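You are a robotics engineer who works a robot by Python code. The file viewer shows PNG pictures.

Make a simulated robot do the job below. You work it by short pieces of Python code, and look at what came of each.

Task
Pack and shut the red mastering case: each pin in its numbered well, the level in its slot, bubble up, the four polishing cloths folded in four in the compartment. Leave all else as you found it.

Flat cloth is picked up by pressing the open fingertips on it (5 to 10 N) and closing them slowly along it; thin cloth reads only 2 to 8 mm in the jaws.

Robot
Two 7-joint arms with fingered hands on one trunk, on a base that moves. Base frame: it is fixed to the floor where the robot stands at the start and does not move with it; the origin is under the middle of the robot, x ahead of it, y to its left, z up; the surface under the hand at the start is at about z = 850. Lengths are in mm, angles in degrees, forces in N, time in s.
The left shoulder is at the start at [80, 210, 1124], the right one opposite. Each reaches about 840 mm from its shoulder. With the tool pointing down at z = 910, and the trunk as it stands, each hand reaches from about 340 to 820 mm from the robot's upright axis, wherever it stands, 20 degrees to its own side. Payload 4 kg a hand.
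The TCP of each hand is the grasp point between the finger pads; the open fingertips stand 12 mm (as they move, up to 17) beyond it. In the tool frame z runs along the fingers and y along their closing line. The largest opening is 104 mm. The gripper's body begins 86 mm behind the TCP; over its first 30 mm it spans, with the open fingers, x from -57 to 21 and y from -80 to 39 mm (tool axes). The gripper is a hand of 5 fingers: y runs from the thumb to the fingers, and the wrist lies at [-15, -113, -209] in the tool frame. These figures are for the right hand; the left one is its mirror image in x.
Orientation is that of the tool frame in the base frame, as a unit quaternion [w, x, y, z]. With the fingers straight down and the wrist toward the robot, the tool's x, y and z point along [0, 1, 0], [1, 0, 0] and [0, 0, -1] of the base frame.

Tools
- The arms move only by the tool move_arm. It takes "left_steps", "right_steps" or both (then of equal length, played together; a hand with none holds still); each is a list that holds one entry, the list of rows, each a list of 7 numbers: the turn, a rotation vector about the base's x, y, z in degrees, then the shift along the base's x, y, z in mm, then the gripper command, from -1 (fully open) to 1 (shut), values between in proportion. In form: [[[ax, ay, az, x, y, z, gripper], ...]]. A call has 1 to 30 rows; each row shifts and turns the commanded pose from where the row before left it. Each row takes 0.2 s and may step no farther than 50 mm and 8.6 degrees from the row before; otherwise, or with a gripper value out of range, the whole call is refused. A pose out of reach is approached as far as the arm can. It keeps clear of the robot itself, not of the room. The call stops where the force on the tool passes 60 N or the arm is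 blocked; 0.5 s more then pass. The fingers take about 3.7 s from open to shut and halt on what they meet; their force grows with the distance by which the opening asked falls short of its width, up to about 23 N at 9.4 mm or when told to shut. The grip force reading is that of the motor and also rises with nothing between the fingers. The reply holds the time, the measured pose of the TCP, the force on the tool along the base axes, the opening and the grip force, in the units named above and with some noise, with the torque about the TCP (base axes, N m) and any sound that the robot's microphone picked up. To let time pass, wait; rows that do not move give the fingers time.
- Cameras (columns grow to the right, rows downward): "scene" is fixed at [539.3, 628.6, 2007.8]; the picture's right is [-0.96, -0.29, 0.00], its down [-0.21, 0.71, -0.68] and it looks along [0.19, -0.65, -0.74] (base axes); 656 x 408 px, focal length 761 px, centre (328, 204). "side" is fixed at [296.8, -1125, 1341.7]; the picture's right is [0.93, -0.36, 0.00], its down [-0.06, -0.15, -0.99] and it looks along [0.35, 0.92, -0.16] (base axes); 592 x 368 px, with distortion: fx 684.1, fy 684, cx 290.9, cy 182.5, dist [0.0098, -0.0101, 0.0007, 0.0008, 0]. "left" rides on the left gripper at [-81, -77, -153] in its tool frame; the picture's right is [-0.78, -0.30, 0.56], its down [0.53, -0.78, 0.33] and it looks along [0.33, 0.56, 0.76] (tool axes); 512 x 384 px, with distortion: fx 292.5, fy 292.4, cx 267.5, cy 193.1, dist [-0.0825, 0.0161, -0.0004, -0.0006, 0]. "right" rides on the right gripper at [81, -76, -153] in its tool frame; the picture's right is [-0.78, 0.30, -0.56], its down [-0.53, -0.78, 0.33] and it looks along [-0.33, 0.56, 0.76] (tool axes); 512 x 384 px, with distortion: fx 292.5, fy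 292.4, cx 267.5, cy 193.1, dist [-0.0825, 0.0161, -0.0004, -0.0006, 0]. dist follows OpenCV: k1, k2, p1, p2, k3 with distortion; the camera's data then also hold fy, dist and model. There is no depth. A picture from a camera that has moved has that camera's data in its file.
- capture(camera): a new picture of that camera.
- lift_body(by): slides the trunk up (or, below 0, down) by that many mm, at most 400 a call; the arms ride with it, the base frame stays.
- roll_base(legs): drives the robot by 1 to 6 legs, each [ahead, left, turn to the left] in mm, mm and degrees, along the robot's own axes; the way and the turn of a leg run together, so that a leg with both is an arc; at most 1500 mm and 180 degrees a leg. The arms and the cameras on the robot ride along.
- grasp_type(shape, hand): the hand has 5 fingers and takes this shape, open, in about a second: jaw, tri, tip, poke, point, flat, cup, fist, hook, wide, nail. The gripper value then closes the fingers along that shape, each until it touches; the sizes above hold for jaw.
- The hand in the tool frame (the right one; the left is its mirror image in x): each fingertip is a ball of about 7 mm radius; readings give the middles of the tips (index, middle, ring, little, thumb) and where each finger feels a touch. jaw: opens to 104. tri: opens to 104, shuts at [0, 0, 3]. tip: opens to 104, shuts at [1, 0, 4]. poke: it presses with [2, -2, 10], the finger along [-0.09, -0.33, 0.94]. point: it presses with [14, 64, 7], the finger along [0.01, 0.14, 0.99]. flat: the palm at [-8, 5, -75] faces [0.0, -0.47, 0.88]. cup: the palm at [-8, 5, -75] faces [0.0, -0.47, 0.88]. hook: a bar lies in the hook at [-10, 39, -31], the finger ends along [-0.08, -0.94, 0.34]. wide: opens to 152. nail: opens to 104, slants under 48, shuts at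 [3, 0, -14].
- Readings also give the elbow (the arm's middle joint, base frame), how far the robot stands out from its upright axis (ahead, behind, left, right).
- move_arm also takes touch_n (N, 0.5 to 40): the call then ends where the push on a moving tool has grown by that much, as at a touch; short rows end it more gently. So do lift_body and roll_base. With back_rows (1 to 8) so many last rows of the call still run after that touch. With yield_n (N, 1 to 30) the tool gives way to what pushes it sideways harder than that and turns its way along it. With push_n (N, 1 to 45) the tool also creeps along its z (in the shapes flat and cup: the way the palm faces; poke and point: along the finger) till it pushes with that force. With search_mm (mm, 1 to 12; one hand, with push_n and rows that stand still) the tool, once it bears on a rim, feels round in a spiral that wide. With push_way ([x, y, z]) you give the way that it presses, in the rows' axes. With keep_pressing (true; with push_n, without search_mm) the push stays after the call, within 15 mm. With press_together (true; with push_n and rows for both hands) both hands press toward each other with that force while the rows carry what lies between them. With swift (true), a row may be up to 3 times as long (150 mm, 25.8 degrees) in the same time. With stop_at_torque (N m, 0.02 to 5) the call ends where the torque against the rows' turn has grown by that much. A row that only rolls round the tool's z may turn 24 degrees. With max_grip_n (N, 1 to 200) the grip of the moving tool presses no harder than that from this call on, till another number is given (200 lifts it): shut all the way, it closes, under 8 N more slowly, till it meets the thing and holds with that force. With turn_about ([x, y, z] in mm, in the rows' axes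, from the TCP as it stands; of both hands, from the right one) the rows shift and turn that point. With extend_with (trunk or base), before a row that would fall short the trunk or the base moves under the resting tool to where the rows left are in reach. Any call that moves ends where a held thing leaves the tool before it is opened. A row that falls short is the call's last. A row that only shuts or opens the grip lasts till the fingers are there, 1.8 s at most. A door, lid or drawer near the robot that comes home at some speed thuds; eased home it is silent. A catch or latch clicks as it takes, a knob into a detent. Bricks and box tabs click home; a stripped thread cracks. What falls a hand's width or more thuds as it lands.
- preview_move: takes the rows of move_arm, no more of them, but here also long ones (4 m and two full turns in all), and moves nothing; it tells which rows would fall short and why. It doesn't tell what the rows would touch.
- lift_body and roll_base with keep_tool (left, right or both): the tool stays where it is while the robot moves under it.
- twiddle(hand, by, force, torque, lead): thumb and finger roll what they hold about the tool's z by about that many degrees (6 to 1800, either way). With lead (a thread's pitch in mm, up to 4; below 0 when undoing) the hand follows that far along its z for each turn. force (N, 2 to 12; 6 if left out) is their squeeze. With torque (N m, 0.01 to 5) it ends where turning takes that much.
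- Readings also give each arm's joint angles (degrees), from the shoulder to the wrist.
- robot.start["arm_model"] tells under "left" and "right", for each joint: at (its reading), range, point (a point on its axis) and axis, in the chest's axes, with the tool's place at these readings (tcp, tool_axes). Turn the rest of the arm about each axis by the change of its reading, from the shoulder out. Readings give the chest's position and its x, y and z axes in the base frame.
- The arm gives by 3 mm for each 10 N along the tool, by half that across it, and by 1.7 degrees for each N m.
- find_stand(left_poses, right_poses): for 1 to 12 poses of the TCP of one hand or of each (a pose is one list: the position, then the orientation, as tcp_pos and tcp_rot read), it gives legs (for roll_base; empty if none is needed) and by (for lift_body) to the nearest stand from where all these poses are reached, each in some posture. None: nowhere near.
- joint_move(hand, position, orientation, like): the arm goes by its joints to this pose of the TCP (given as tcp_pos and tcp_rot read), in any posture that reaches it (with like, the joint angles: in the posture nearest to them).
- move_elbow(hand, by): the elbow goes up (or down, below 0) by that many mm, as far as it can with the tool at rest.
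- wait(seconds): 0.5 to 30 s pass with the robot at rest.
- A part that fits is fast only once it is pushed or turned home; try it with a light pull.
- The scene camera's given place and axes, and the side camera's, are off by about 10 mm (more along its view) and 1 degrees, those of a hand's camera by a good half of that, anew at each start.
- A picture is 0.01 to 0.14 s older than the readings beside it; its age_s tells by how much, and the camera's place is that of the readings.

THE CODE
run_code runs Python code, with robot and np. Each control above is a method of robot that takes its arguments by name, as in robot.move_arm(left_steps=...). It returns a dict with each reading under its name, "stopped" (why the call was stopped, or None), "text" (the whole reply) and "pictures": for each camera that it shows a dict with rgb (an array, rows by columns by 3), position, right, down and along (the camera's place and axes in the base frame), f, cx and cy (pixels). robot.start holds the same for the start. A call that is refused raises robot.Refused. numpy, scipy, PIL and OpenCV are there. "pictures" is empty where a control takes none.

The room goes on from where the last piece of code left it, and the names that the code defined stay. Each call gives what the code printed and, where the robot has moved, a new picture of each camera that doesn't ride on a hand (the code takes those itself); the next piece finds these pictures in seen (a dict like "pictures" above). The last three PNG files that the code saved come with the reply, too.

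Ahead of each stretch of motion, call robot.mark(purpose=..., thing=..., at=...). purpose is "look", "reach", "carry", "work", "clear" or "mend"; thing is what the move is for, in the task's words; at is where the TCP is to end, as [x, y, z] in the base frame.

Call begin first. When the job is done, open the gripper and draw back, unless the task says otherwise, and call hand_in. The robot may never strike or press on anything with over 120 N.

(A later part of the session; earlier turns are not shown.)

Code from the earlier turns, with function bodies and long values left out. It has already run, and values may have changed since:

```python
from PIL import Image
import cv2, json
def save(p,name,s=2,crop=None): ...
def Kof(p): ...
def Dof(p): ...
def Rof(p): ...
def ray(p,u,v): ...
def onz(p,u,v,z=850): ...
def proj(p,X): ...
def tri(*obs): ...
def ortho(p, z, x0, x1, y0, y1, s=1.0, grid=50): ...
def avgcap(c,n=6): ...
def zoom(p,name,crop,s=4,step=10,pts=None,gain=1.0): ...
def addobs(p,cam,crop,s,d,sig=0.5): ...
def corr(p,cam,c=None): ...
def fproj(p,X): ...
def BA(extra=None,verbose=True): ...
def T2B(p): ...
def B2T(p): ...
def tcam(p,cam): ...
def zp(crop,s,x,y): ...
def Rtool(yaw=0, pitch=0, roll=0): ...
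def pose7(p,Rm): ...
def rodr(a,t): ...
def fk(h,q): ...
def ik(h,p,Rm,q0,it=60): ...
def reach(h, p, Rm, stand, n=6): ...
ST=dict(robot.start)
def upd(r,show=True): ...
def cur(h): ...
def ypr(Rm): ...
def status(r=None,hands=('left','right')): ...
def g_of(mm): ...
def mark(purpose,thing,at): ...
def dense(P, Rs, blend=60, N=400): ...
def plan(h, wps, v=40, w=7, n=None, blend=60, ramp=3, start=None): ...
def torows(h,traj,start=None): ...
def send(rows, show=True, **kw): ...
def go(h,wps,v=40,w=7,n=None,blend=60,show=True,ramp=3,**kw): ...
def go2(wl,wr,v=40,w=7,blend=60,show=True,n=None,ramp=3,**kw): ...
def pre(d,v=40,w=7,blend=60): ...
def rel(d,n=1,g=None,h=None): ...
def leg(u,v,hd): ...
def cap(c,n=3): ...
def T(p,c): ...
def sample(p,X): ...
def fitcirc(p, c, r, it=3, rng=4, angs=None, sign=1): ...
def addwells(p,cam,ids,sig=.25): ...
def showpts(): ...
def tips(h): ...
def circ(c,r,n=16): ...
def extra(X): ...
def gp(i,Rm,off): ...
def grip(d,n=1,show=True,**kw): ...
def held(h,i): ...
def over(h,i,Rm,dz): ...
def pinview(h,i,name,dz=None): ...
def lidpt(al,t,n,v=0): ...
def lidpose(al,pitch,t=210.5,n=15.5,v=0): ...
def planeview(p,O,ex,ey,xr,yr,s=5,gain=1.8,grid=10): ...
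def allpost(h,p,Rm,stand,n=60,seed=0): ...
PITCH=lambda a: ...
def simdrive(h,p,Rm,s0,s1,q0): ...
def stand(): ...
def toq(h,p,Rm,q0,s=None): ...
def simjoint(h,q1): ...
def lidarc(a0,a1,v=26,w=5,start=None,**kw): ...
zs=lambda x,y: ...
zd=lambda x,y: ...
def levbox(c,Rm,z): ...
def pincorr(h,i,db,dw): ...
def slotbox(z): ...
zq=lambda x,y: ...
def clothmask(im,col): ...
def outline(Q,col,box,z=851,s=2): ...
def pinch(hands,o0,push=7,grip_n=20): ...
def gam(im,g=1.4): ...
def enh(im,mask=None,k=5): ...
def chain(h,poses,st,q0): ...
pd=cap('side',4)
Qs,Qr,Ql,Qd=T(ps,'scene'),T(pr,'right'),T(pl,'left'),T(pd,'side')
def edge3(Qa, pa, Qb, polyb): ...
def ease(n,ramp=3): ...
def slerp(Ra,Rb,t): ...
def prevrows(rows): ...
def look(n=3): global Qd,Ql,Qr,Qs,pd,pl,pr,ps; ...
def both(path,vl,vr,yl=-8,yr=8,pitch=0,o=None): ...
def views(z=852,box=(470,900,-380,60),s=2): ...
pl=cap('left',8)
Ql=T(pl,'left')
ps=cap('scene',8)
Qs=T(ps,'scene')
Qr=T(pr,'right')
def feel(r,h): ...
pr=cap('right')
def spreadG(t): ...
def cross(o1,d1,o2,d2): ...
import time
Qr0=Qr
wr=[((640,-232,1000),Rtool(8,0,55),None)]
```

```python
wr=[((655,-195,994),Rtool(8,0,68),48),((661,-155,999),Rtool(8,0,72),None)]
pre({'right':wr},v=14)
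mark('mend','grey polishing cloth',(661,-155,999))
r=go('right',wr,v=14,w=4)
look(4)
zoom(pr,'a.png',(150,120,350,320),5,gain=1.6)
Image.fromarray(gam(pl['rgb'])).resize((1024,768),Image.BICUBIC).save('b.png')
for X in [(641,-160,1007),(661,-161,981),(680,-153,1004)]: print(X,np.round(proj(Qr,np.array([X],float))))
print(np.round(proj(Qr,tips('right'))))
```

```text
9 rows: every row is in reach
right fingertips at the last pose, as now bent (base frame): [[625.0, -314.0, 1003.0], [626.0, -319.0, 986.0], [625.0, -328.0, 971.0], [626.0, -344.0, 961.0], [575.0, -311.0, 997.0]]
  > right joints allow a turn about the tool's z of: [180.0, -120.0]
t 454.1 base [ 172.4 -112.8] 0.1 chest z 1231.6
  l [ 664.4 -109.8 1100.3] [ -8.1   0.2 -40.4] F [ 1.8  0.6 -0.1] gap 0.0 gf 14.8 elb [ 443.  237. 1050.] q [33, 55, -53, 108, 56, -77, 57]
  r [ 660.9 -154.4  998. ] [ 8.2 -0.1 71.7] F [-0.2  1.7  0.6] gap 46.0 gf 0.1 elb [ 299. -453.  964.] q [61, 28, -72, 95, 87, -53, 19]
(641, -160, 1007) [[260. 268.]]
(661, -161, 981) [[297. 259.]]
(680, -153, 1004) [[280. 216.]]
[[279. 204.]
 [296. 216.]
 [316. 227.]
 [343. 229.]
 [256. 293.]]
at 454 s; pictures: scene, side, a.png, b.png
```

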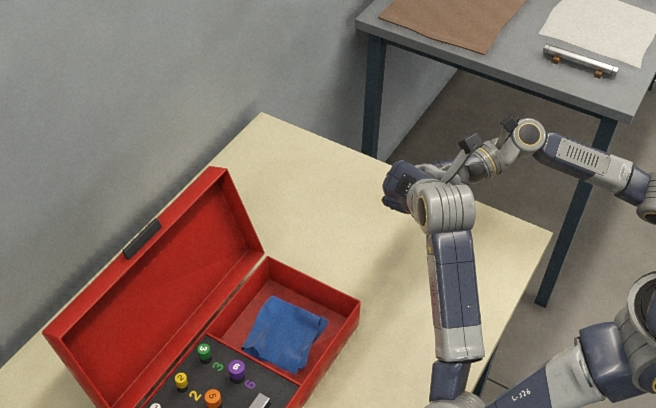

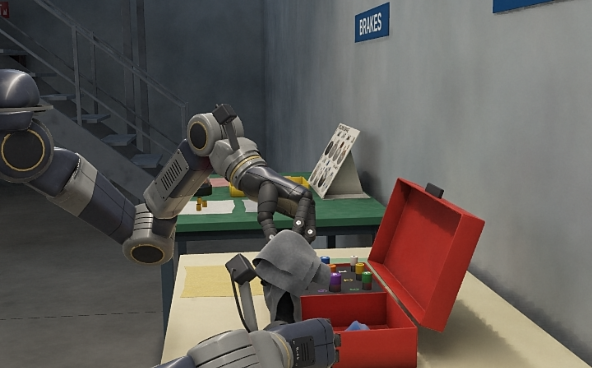

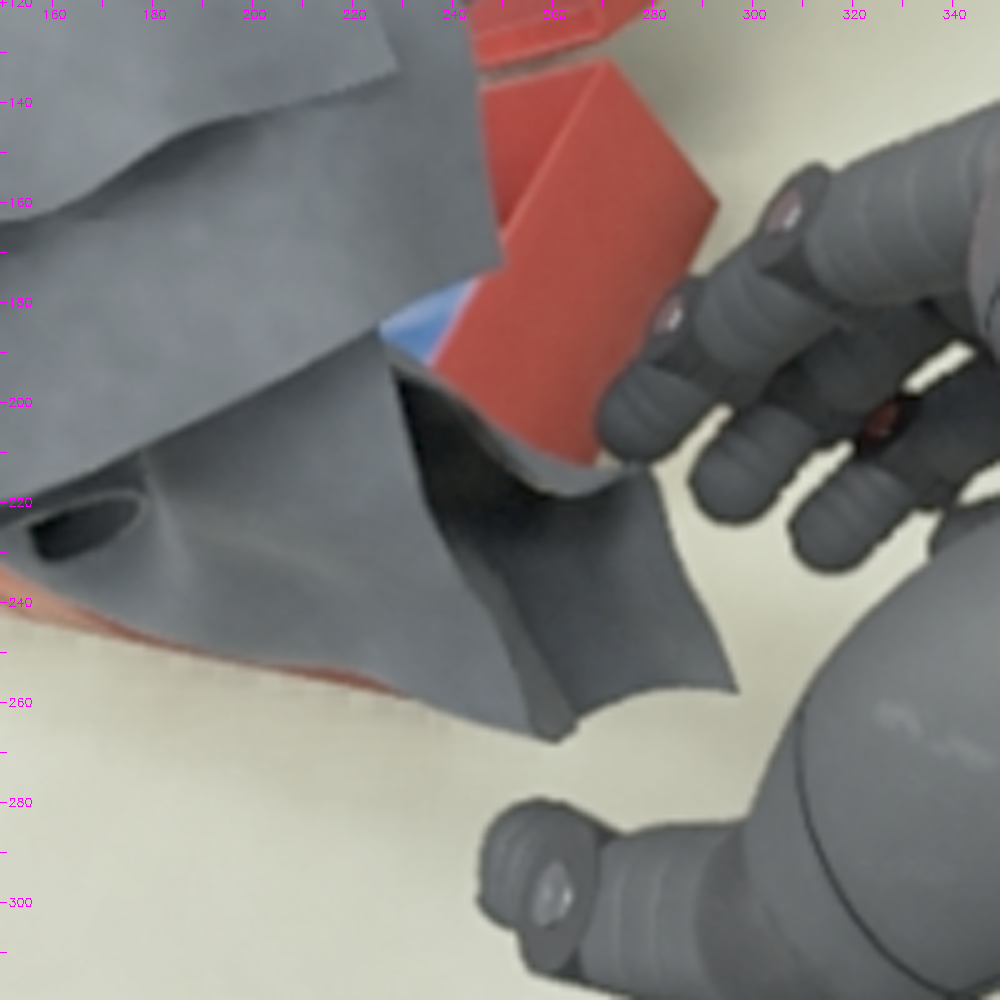

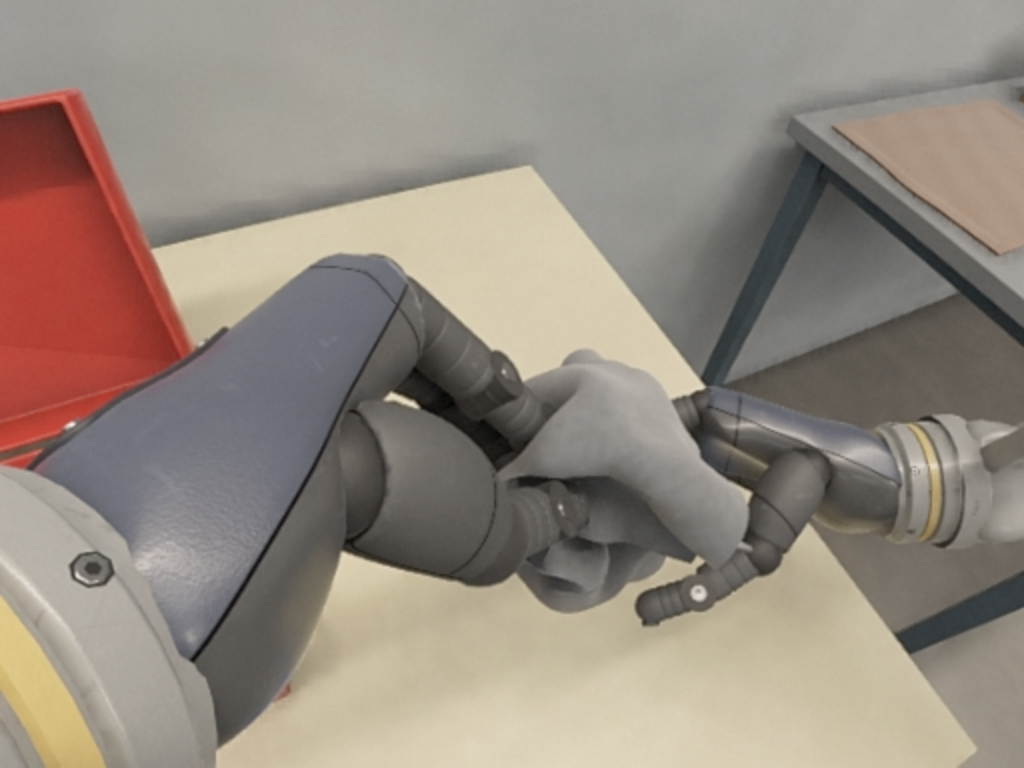

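```python
print('D',tri((Qr0,163,227),(Qr,297,258)),'E',tri((Qr0,162,194),(Qr,280,213.5)),'C',tri((Qr0,139,231),(Qr,260,268)))
for p in [(290,257.3),(282,257),(274,259),(266,263)]:
    b=edge3(Qr,p,Qr0,[(163,227),(155,222.5),(148,221),(140,222),(130,223)]);print('low edge',p,np.round(b[1],1),round(b[0],1),np.round(b[2]))
for p in [(293,248),(286,234),(283,224)]:
    b=edge3(Qr,p,Qr0,[(163,227),(162,215),(161,205),(162,194)]);print('far edge',p,np.round(b[1],1),round(b[0],1),np.round(b[2]))
for p in [(272,216),(263,218.5),(250,213),(240,200),(229,193)]:
    b=edge3(Qr,p,Qr0,[(162,194),(154,196.5),(148,194),(143,188),(142,184)]);print('upper edge',p,np.round(b[1],1),round(b[0],1),np.round(b[2]))
p,Rm=cur('right');print(np.round(tips('right'),1))
```

```text
D (array([ 660.1, -163.1,  983.9]), [0.7, 0.7]) E (array([ 679.7, -155. , 1006.9]), [0.3, 0.3]) C (array([ 640. , -162.1, 1009.4]), [0.4, 0.4])
low edge (290, 257.3) [ 657.4 -164.1  991.3] 0.0 [160. 226.]
low edge (282, 257) [ 659.2 -152.1  985.3] 0.0 [153. 222.]
low edge (274, 259) [ 657.6 -144.1  983.3] 0.0 [146. 221.]
low edge (266, 263) [ 653.9 -138.1  982.9] 0.0 [139. 222.]
far edge (293, 248) [ 669.9 -152.2  978.7] 0.0 [162. 217.]
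far edge (286, 234) [ 673.3 -153.3  992.1] 0.0 [161. 207.]
far edge (283, 224) [ 678.1 -151.7  997. ] 0.0 [161. 200.]
upper edge (272, 216) [ 673.4 -156.8 1013.7] 0.0 [157. 195.]
upper edge (263, 218.5) [ 670.9 -150.7 1014.3] 0.0 [150. 195.]
upper edge (250, 213) [ 670.2 -146.3 1022. ] 0.6 [143. 188.]
upper edge (240, 200) [ 663.9 -160.6 1043.3] 0.0 [142. 185.]
upper edge (229, 193) [ 653.6 -178.2 1062.4] 0.1 [143. 188.]
[[ 690.9 -145.  1002.2]
 [ 691.3 -149.8  986.7]
 [ 692.6 -158.6  971.3]
 [ 698.  -174.   960.6]
 [ 628.9 -156.2  997.7]]
at 454 s; pictures: none, as the robot has not moved
```

```python
mark('mend','grey polishing cloth',(660,-149,995))
r=send({'right':rel((-1,5,-3),1,g_of(36),'right')+[[0]*6+[1.]]},max_grip_n=15)
feel(r,'right')
look(4)
zoom(pr,'a.png',(150,120,350,320),5,gain=1.6)
```

```text
> right joints allow a turn about the tool's z of: [180.0, -120.0]
t 456.5 base [ 172.4 -112.8] 0.1 chest z 1231.6
  l [ 664.4 -109.7 1100.2] [ -8.1   0.2 -40.4] F [ 1.8  0.6 -0.2] gap 0.0 gf 15.4 elb [ 443.  237. 1050.] q [33, 55, -53, 108, 56, -77, 57]
  r [ 660.1 -149.9  995.3] [ 8.2  0.  72.1] F [-0.8  2.6  0. ] gap 0.0 gf 14.9 elb [ 298. -449.  962.] q [61, 27, -72, 95, 87, -52, 18]
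  tips [[6.3, 2.9, 3.8], [-10.9, 0.7, 5.5], [-27.9, -0.3, 0.3], [-43.0, 2.2, -11.6], [-0.1, -9.1, 3.6]] touch None torque(tool) [-0.   0.   0.3] mean F None
at 457 s; pictures: scene, side, a.png
```

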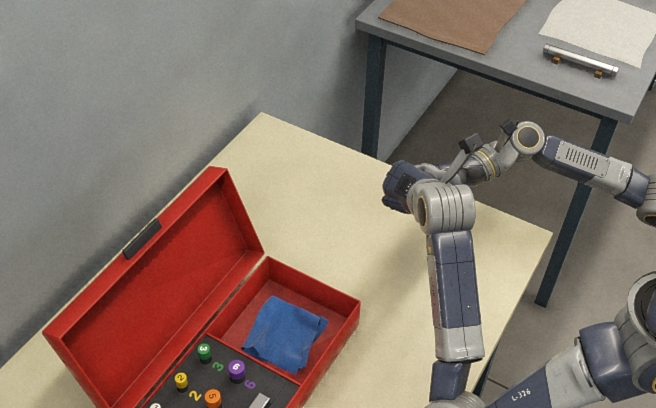

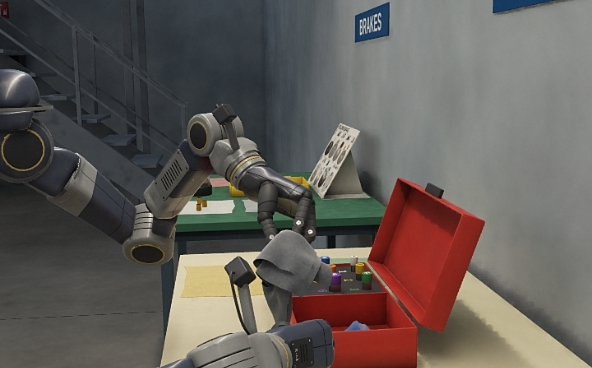

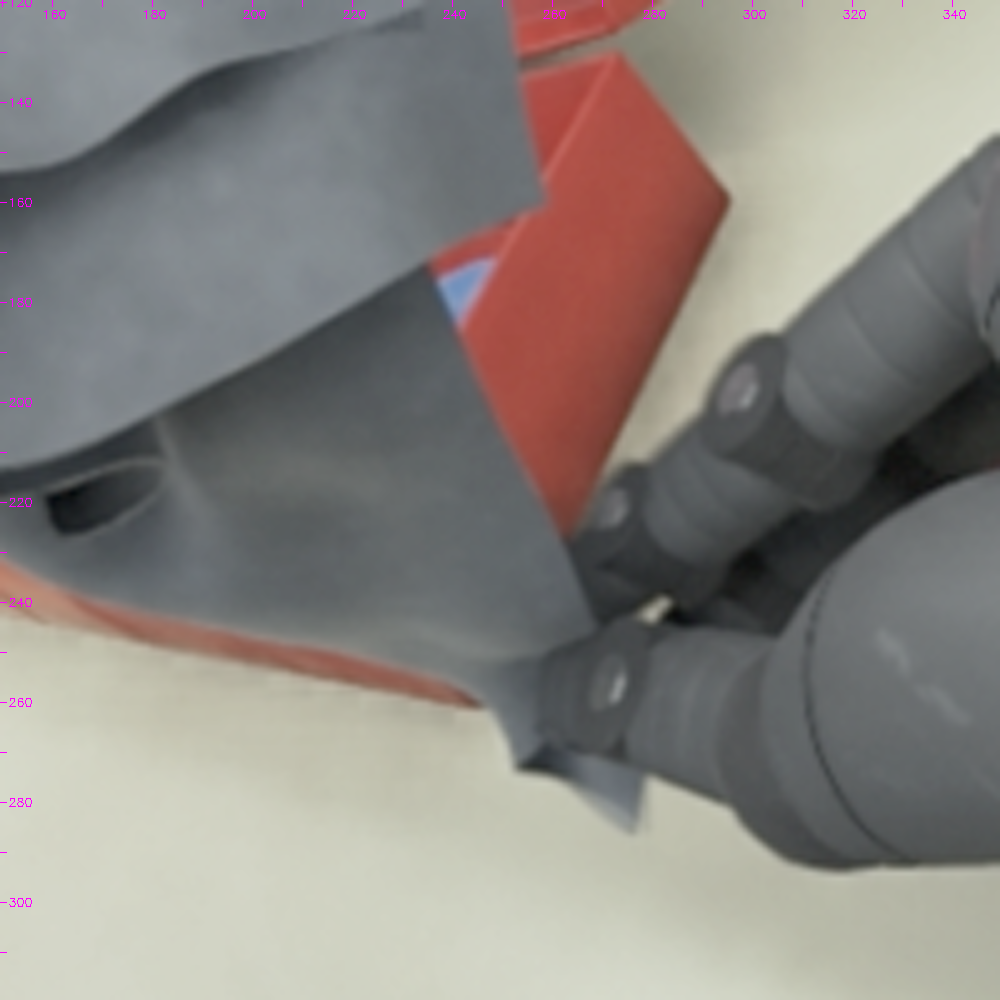

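```python
wr=[((662,-195,1025),Rtool(8,0,55),None),((665,-218,1100),Rtool(8,0,28),None)]
pre({'right':wr},v=25)
mark('mend','grey polishing cloth',(665,-218,1100))
r=go('right',wr,v=25,w=6)
look(4)
Image.fromarray(gam(pr['rgb'])).resize((1024,768),Image.BICUBIC).save('a.png')
Image.fromarray(gam(pl['rgb'])).resize((1024,768),Image.BICUBIC).save('b.png')
```

```text
10 rows: every row is in reach
right fingertips at the last pose, as now bent (base frame): [[592.0, -374.0, 1098.0], [588.0, -387.0, 1091.0], [586.0, -403.0, 1086.0], [586.0, -422.0, 1090.0], [581.0, -377.0, 1096.0]]
  > right joints allow a turn about the tool's z of: [150.0, -180.0]
t 460.6 base [ 172.4 -112.8] 0.1 chest z 1232.3
  l [ 664.4 -110.3 1100.3] [ -8.1   0.2 -40.4] F [ 1.7 -0.4  0.1] gap 0.0 gf 15.0 elb [ 443.  237. 1050.] q [33, 55, -53, 108, 56, -77, 57]
  r [ 665.6 -218.1 1099.7] [ 7.8  0.2 28. ] F [-0.3  2.5  0.1] gap 0.0 gf 14.9 elb [ 414. -553. 1124.] q [51, 70, -64, 109, 70, -75, 50]
at 461 s; pictures: scene, side, a.png, b.png
```

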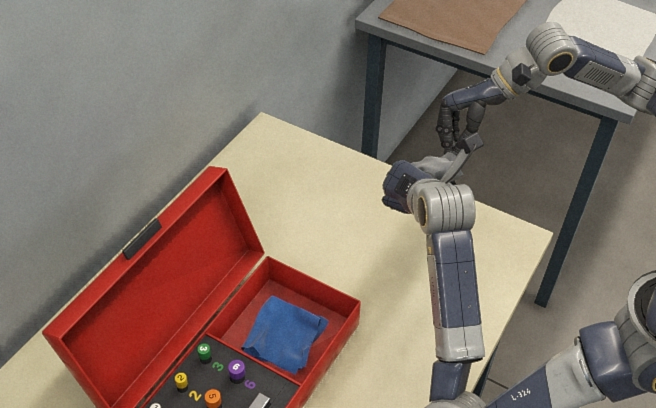

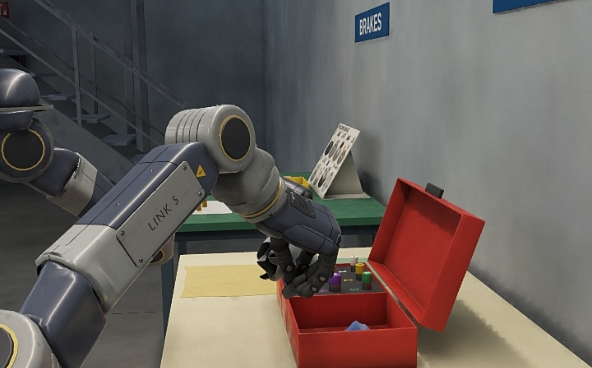

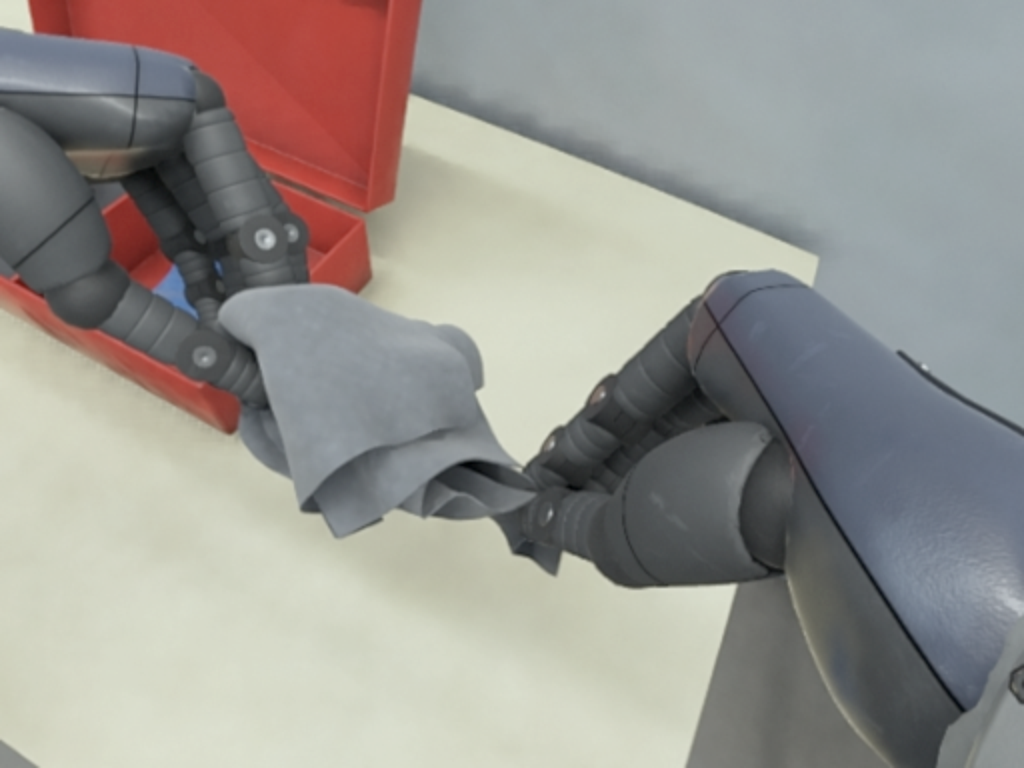

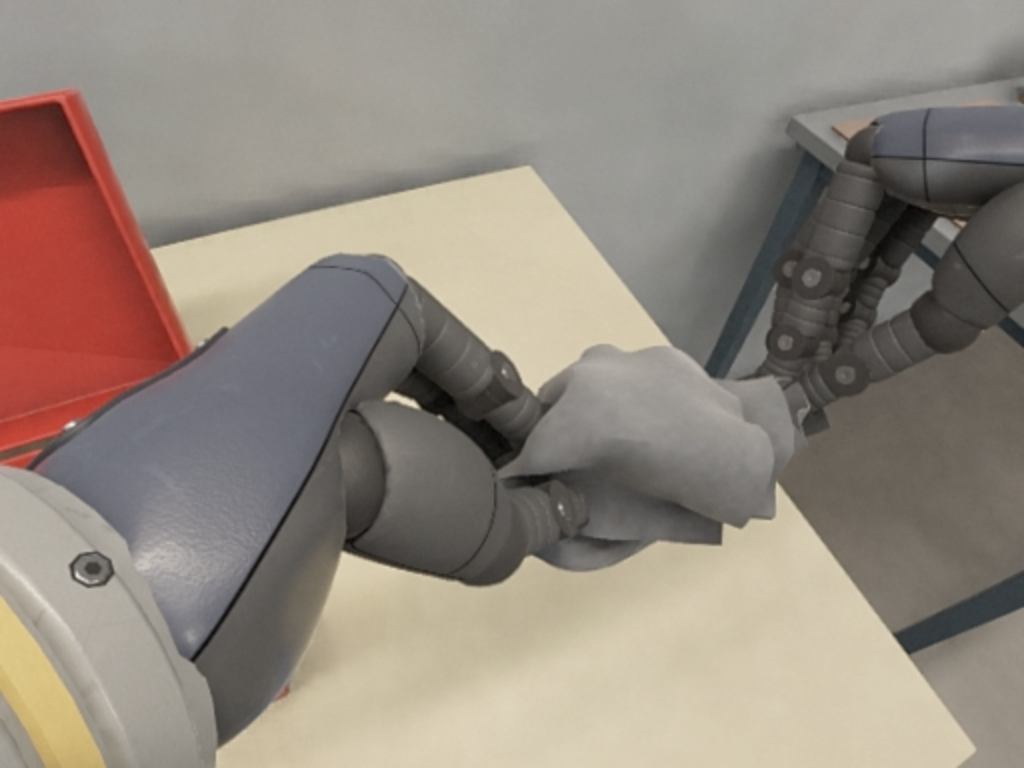

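```python
wl=[((665,-65,1095),Rtool(-8,0,-40),40),((650,-45,1010),Rtool(-8,0,-35),None)]
wr=[((675,-215,1165),Rtool(8,8,15),None)]
pre({'left':wl,'right':wr},v=22)
mark('mend','grey polishing cloth',(650,-45,1010))
r=grip({'left':g_of(34)},1,show=False)
r=go2(wl,wr,v=22)
time.sleep(2.0)
look(5)
Image.fromarray(gam(pr['rgb'])).resize((1024,768),Image.BICUBIC).save('a.png')
Image.fromarray(gam(pl['rgb'])).resize((1024,768),Image.BICUBIC).save('b.png')
zoom(pd,'c.png',(220,180,400,368),5,gain=1.8)
```

```text
9 rows: every row is in reach
left fingertips at the last pose, as now bent (base frame): [[619.0, -216.0, 1010.0], [624.0, -204.0, 1000.0], [627.0, -186.0, 994.0], [636.0, -169.0, 995.0], [608.0, -205.0, 1007.0]]
right fingertips at the last pose, as now bent (base frame): [[603.0, -374.0, 1163.0], [598.0, -388.0, 1158.0], [596.0, -405.0, 1157.0], [595.0, -422.0, 1166.0], [591.0, -377.0, 1160.0]]
  > left joints allow a turn about the tool's z of: [190.0, -140.0]
  > right joints allow a turn about the tool's z of: [90.0, -160.0]
t 467.6 base [ 172.4 -112.8] 0.1 chest z 1231.0
  l [ 650.   -45.4 1009.8] [ -8.    0.3 -35.3] F [ 0.2 -1.6  1.1] gap 39.8 gf 0.0 elb [358. 245. 993.] q [49, 39, -62, 111, 52, -75, 39]
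  r [ 675.2 -214.1 1164.7] [ 8.1  7.5 15.3] F [-1.9  0.5 -1. ] gap 0.0 gf 15.2 elb [ 452. -546. 1197.] q [44, 85, -59, 109, 68, -82, 55]
at 470 s; pictures: scene, side, a.png, b.png, c.png
```

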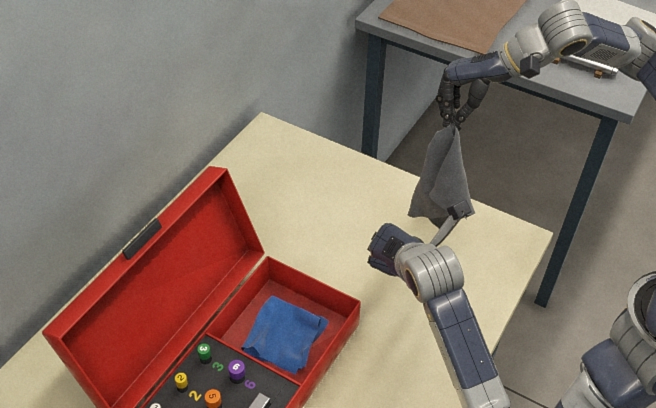

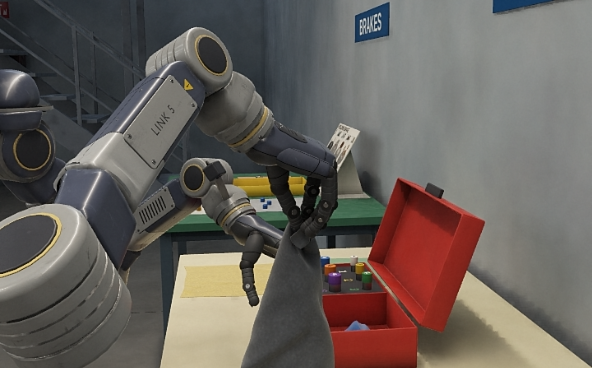

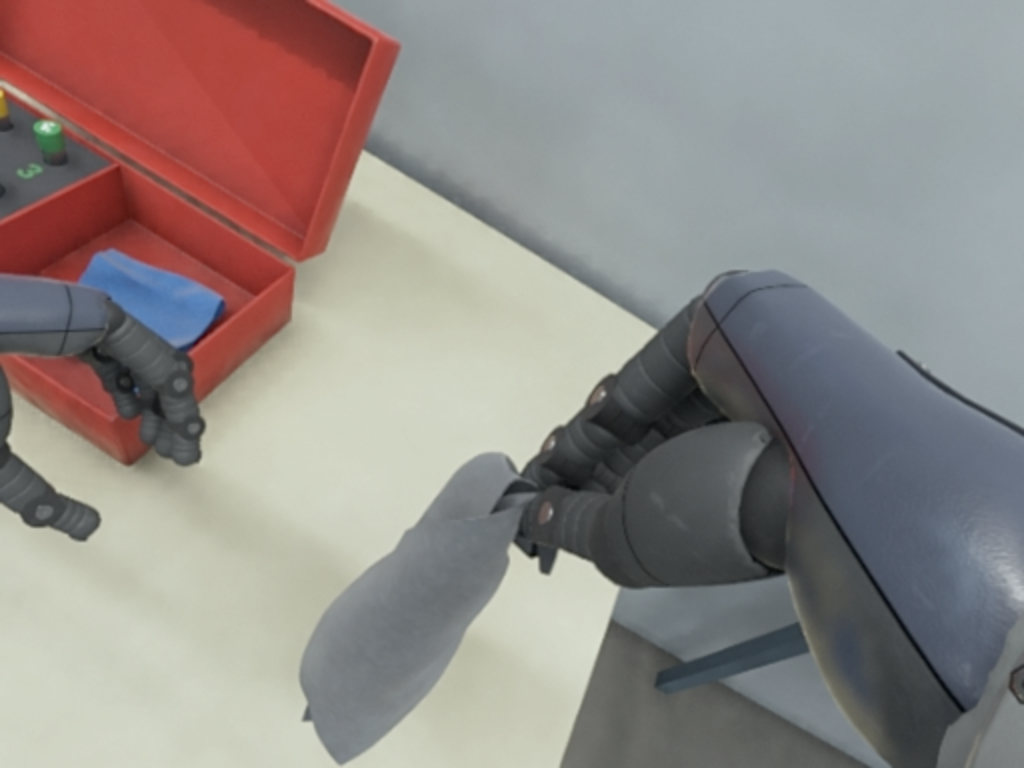

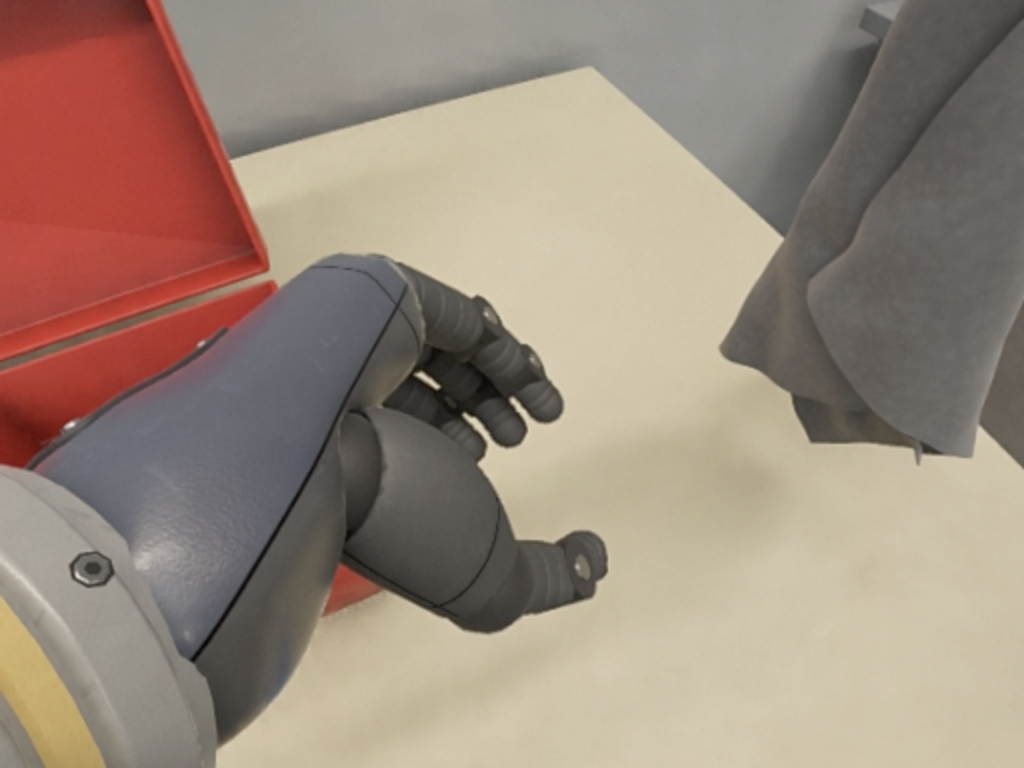

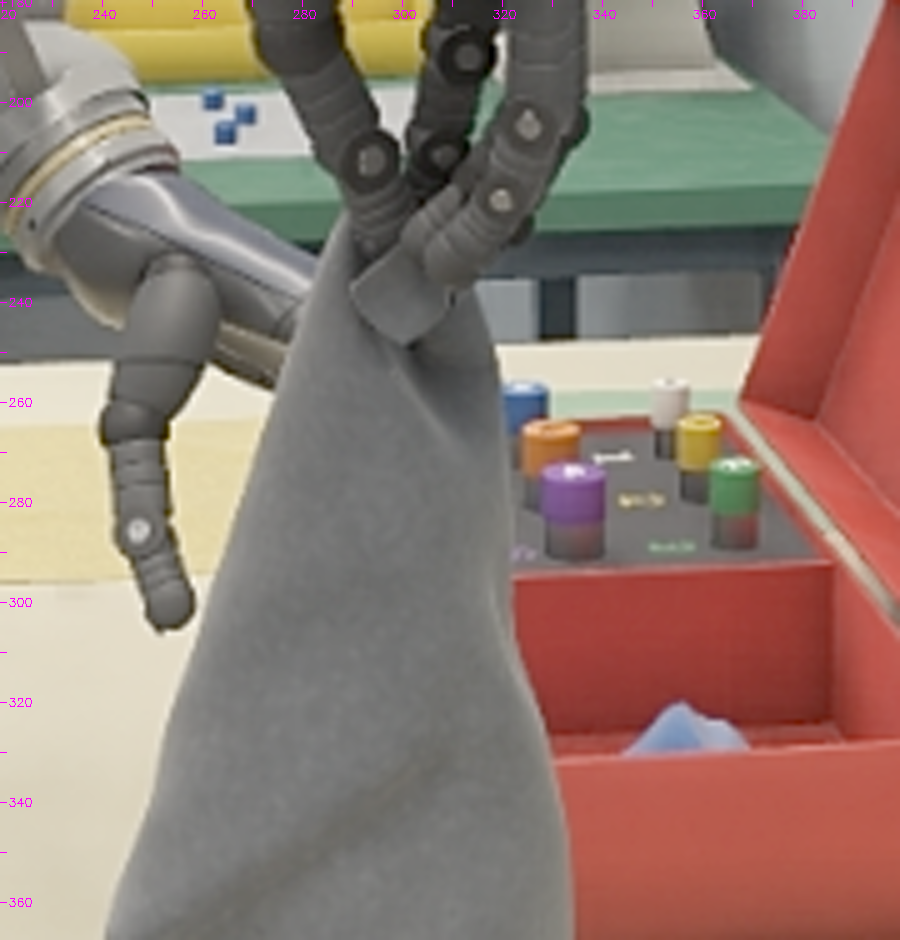

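```python
look(6)
zoom(pl,'a.png',(345,0,512,245),4,gain=1.5)
zoom(ps,'b.png',(395,105,495,240),7,gain=1.6)
zoom(pr,'c.png',(135,210,300,384),6,gain=1.4)
print(tri((Qr,170,382),(Ql,486,228)),tri((Qr,152,360),(Ql,459,232)),tri((Ql,360.5,175),(Qs,409,215)),tri((Ql,486,228),(Qs,474,213)))
```

```text
(array([ 596. , -210.9,  979.1]), [0.5, 0.5]) (array([ 603.7, -184.6,  982.2]), [0.9, 0.9]) (array([ 713.9, -184.6,  929.3]), [0.2, 0.2]) (array([ 594.2, -198.7,  991.2]), [0.1, 0.1])
at 470 s; pictures: a.png, b.png, c.png
```

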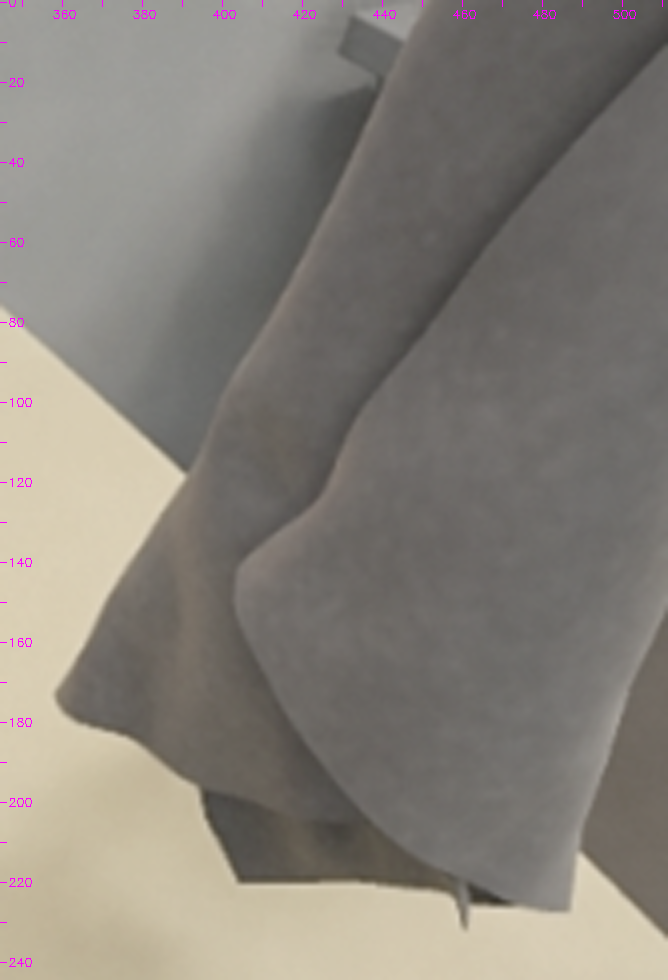

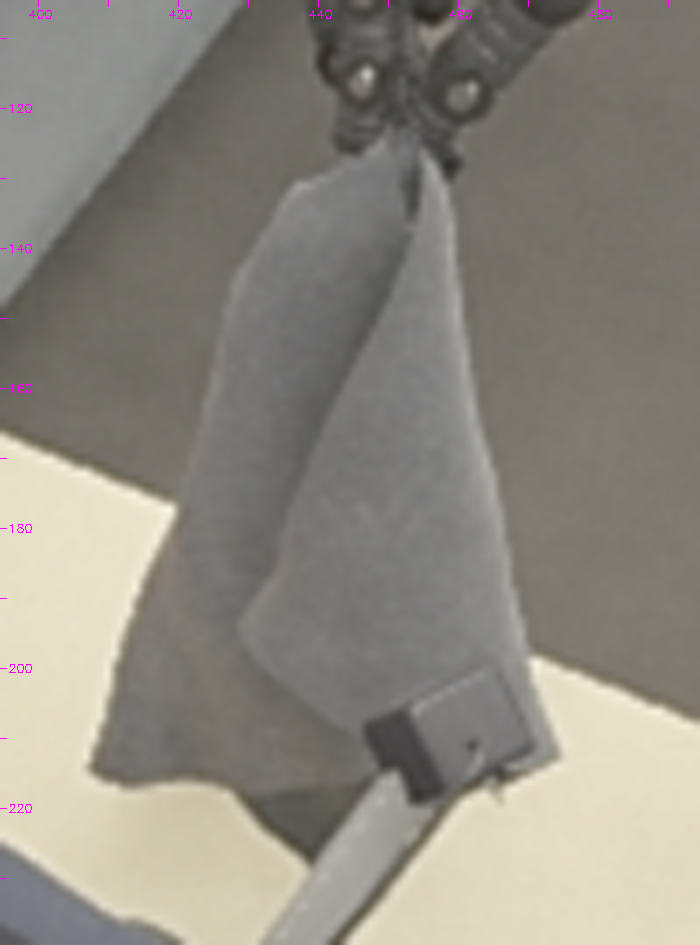

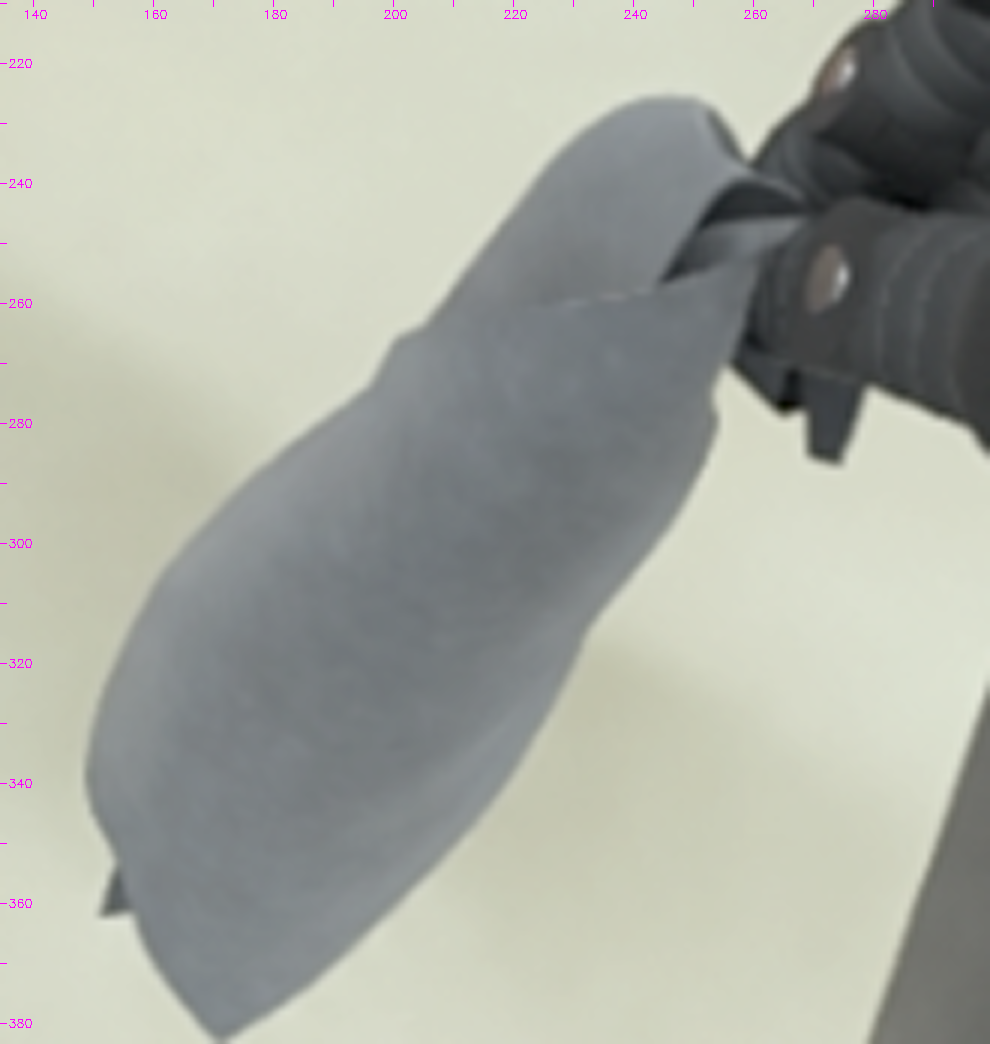

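```python
P=cur('right')[0]
edgeS=[(455,128),(453,142),(446,155),(440,167),(436,178),(434,186),(429,194),(432,200),(440,206),(448,211)]
for p in [(505,17),(480,42),(460,70),(437,98),(425,123),(412,133),(403,143),(403,152),(410,172),(425,193),(445,212)]:
    b=edge3(Ql,p,Qs,edgeS);print(p,np.round(b[1],1),round(b[0],1),np.round(b[2]),'dist',round(np.linalg.norm(b[1]-P)),'inR',np.round(proj(Qr,b[1][None])))
for X in [(714,-185,929),(595,-205,985),(604,-185,982)]: print(round(np.linalg.norm(X-P)))
zoom(pl,'a.png',(350,100,500,245),7,gain=2.0)
```

```text
(505, 17) [ 659.8 -181.6 1120.4] 0.0 [446. 154.] dist 57 inR [[206. 263.]]
(480, 42) [ 661.7 -174.5 1107.5] 0.1 [443. 162.] dist 71 inR [[196. 263.]]
(460, 70) [ 666.5 -178.5 1086.9] 0.0 [440. 168.] dist 86 inR [[198. 270.]]
(437, 98) [ 667.6 -171.6 1067.6] 0.0 [436. 178.] dist 106 inR [[188. 272.]]
(425, 123) [ 671.7 -180.  1040. ] 0.0 [434. 185.] dist 129 inR [[194. 283.]]
(412, 133) [ 672.8 -171.9 1032.3] 0.1 [431. 190.] dist 139 inR [[186. 281.]]
(403, 143) [ 673.2 -167.7 1023.2] 0.0 [430. 195.] dist 149 inR [[181. 281.]]
(403, 152) [ 667.7 -164.3 1020. ] 0.0 [431. 199.] dist 153 inR [[175. 285.]]
(410, 172) [ 601.   -60.7 1123. ] 0.0 [448. 211.] dist 175 inR [[-10. 232.]]
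(425, 193) [ 624.2 -136.5 1037.8] 0.2 [448. 211.] dist 157 inR [[122. 303.]]
(445, 212) [ 498.3  273.2 1493.3] 2.8 [448. 211.] dist 614 inR [[866. 681.]]
241
197
198
at 470 s; pictures: a.png
```

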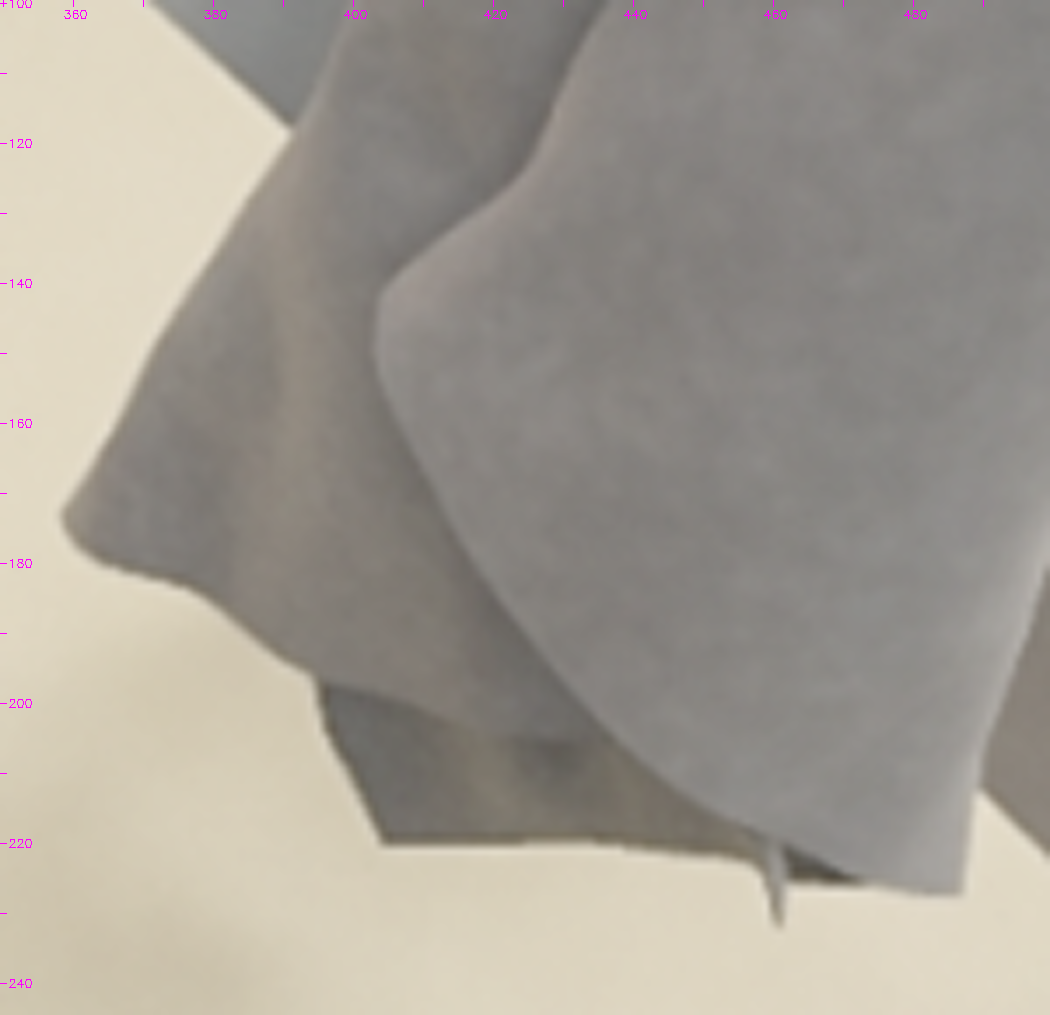

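```python
for z in (860,880,900,920,940):
    X=onz(Ql,404,220,z);print(z,np.round(X),'dist',round(np.linalg.norm(X-P)),'scene',np.round(proj(Qs,X[None])),'right',np.round(proj(Qr,X[None])),'side',np.round(proj(Qd,X[None])))
for p in [(395,197),(397,206),(401,214)]:
    b=edge3(Ql,p,Qs,[(427,217.5),(431,222),(435,225),(439,228.5)]);print(p,np.round(b[1],1),round(b[0],1),np.round(b[2]),'dist',round(np.linalg.norm(b[1]-P)))
for p in [(366,180),(378,184),(392,195),(410,200),(425,205)]:
    b=edge3(Ql,p,Qs,[(408,215),(412,216.5),(422,215.5),(428,217),(436,217),(446,215)]);print('flap edge',p,np.round(b[1],1),round(b[0],1),np.round(b[2]),'dist',round(np.linalg.norm(b[1]-P)))
print(tri((Qr,152,362),(Ql,461,232),(Qs,465.5,219)))
Image.fromarray(cv2.resize(gam(pl['rgb']),None,fx=2,fy=2)).save('a.png')
```

```text
860 [ 667. -241.  860.] dist 306 scene [[439. 229.]] right [[207. 346.]] side [[301. 464.]]
880 [ 661. -226.  880.] dist 285 scene [[440. 229.]] right [[199. 343.]] side [[294. 443.]]
900 [ 655. -212.  900.] dist 265 scene [[441. 228.]] right [[190. 339.]] side [[288. 423.]]
920 [ 649. -197.  920.] dist 247 scene [[441. 227.]] right [[180. 335.]] side [[282. 403.]]
940 [ 644. -182.  940.] dist 229 scene [[442. 226.]] right [[169. 331.]] side [[277. 383.]]
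(395, 197) [ 695.4 -243.5  873.3] 0.1 [428. 218.] dist 294
(397, 206) [ 681.  -232.1  879.5] 0.0 [432. 223.] dist 286
(401, 214) [ 670.9 -231.9  875.4] 0.0 [436. 226.] dist 290
flap edge (366, 180) [ 714.1 -197.7  912.9] 0.0 [411. 216.] dist 255
flap edge (378, 184) [ 748.4 -276.7  819.4] 0.0 [409. 216.] dist 359
flap edge (392, 195) [ 642.9 -136.3 1011.7] 0.0 [437. 217.] dist 175
flap edge (410, 200) [ 643.2 -167.3  984.7] 0.0 [442. 216.] dist 189
flap edge (425, 205) [ 676.5 -294.   846.2] 0.0 [445. 215.] dist 328
(array([ 602.9, -185.5,  982.3]), [0.2, 1.0, 0.8])
at 470 s; pictures: a.png
```

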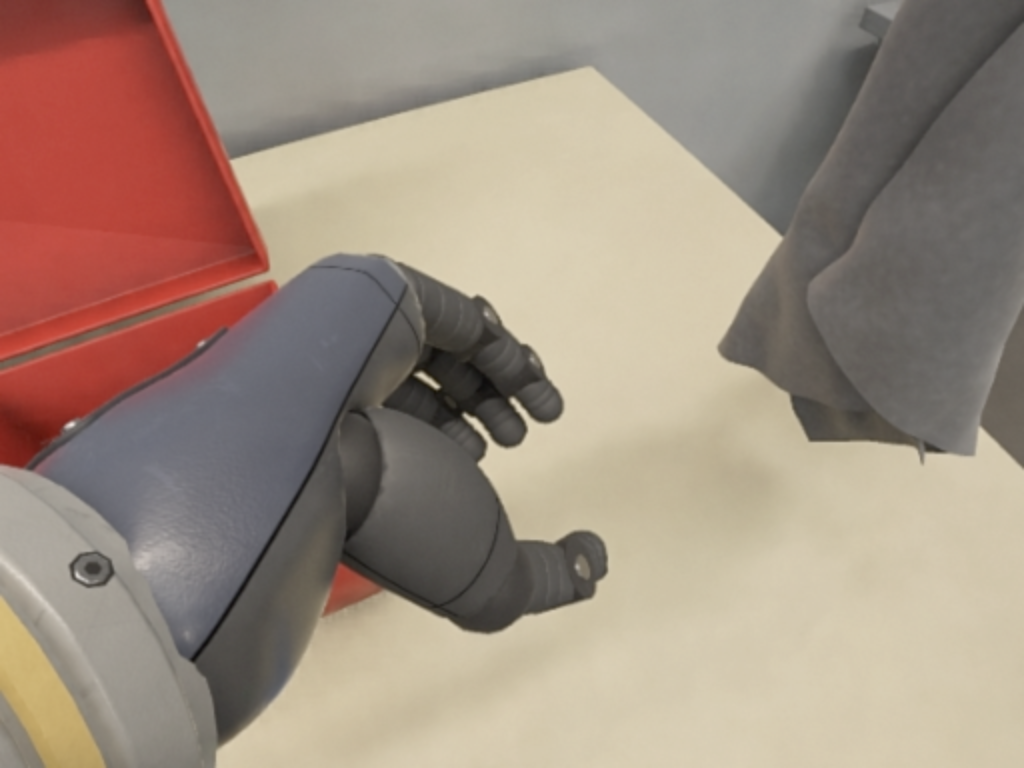

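```python
wr=[((680,-200,1205),Rtool(-62,8,10),None)]
wl=[((660,-105,950),Rtool(-5,0,-60),40)]
pre({'left':wl,'right':wr},v=22,w=7)
st=stand();print(st)
q=chain('right',[(np.array(p,float),Rm) for p,Rm,_ in wr],st,ST['right_joints'] if 'right_joints' in ST else [44,85,-59,109,68,-82,55])
q=chain('left',[(np.array(p,float),Rm) for p,Rm,_ in wl]+[(np.array([680,-195,930.]),Rtool(-5,0,-62))],st,[49,39,-62,111,52,-75,39])
print([ (j['range']) for j in robot.start['arm_model']['right']['joints']] if 'joints' in robot.start['arm_model']['right'] else robot.start['arm_model']['right'].keys())
```

```text
14 rows: right hand would fall short: row 11, 12, 13 (row 11: the arm would meet the robot's body; short by 3.0 mm and 5.0 degrees; another posture of the arm reaches the last pose; with extend_with the robot looks for a place from which the rows are in reach)
left fingertips at the last pose, as now bent (base frame): [[636.0, -283.0, 953.0], [639.0, -275.0, 939.0], [643.0, -264.0, 927.0], [651.0, -247.0, 919.0], [585.0, -261.0, 949.0]]
right fingertips at the last pose, as now bent (base frame): [[612.0, -369.0, 1202.0], [597.0, -369.0, 1199.0], [581.0, -373.0, 1199.0], [564.0, -377.0, 1210.0], [605.0, -359.0, 1200.0]]
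(np.float64(174.1377437911415), np.float64(-114.70926809691869), 0.09999999999999964, np.float64(1231.0))
    r [ 680. -200. 1205.] [-62.   8.  10.] err 0.1 q [  11.  122.  -92.   84.   81. -115.  127.] elb [ 497. -392. 1391.]
    l [ 660. -105.  950.] [ -5.  -0. -60.] err 0.2 q [ 52.  19. -65.  97.  62. -53.  24.] elb [292. 179. 945.]
    l [ 680. -195.  930.] [ -5.  -0. -62.] err 0.0 q [ 32.  25. -65.  87.  57. -36.  35.] elb [342. 175. 956.]
dict_keys(['at', 'range', 'point', 'axis', 'slides', 'tcp', 'tool_axes'])
at 470 s; pictures: scene, side
```

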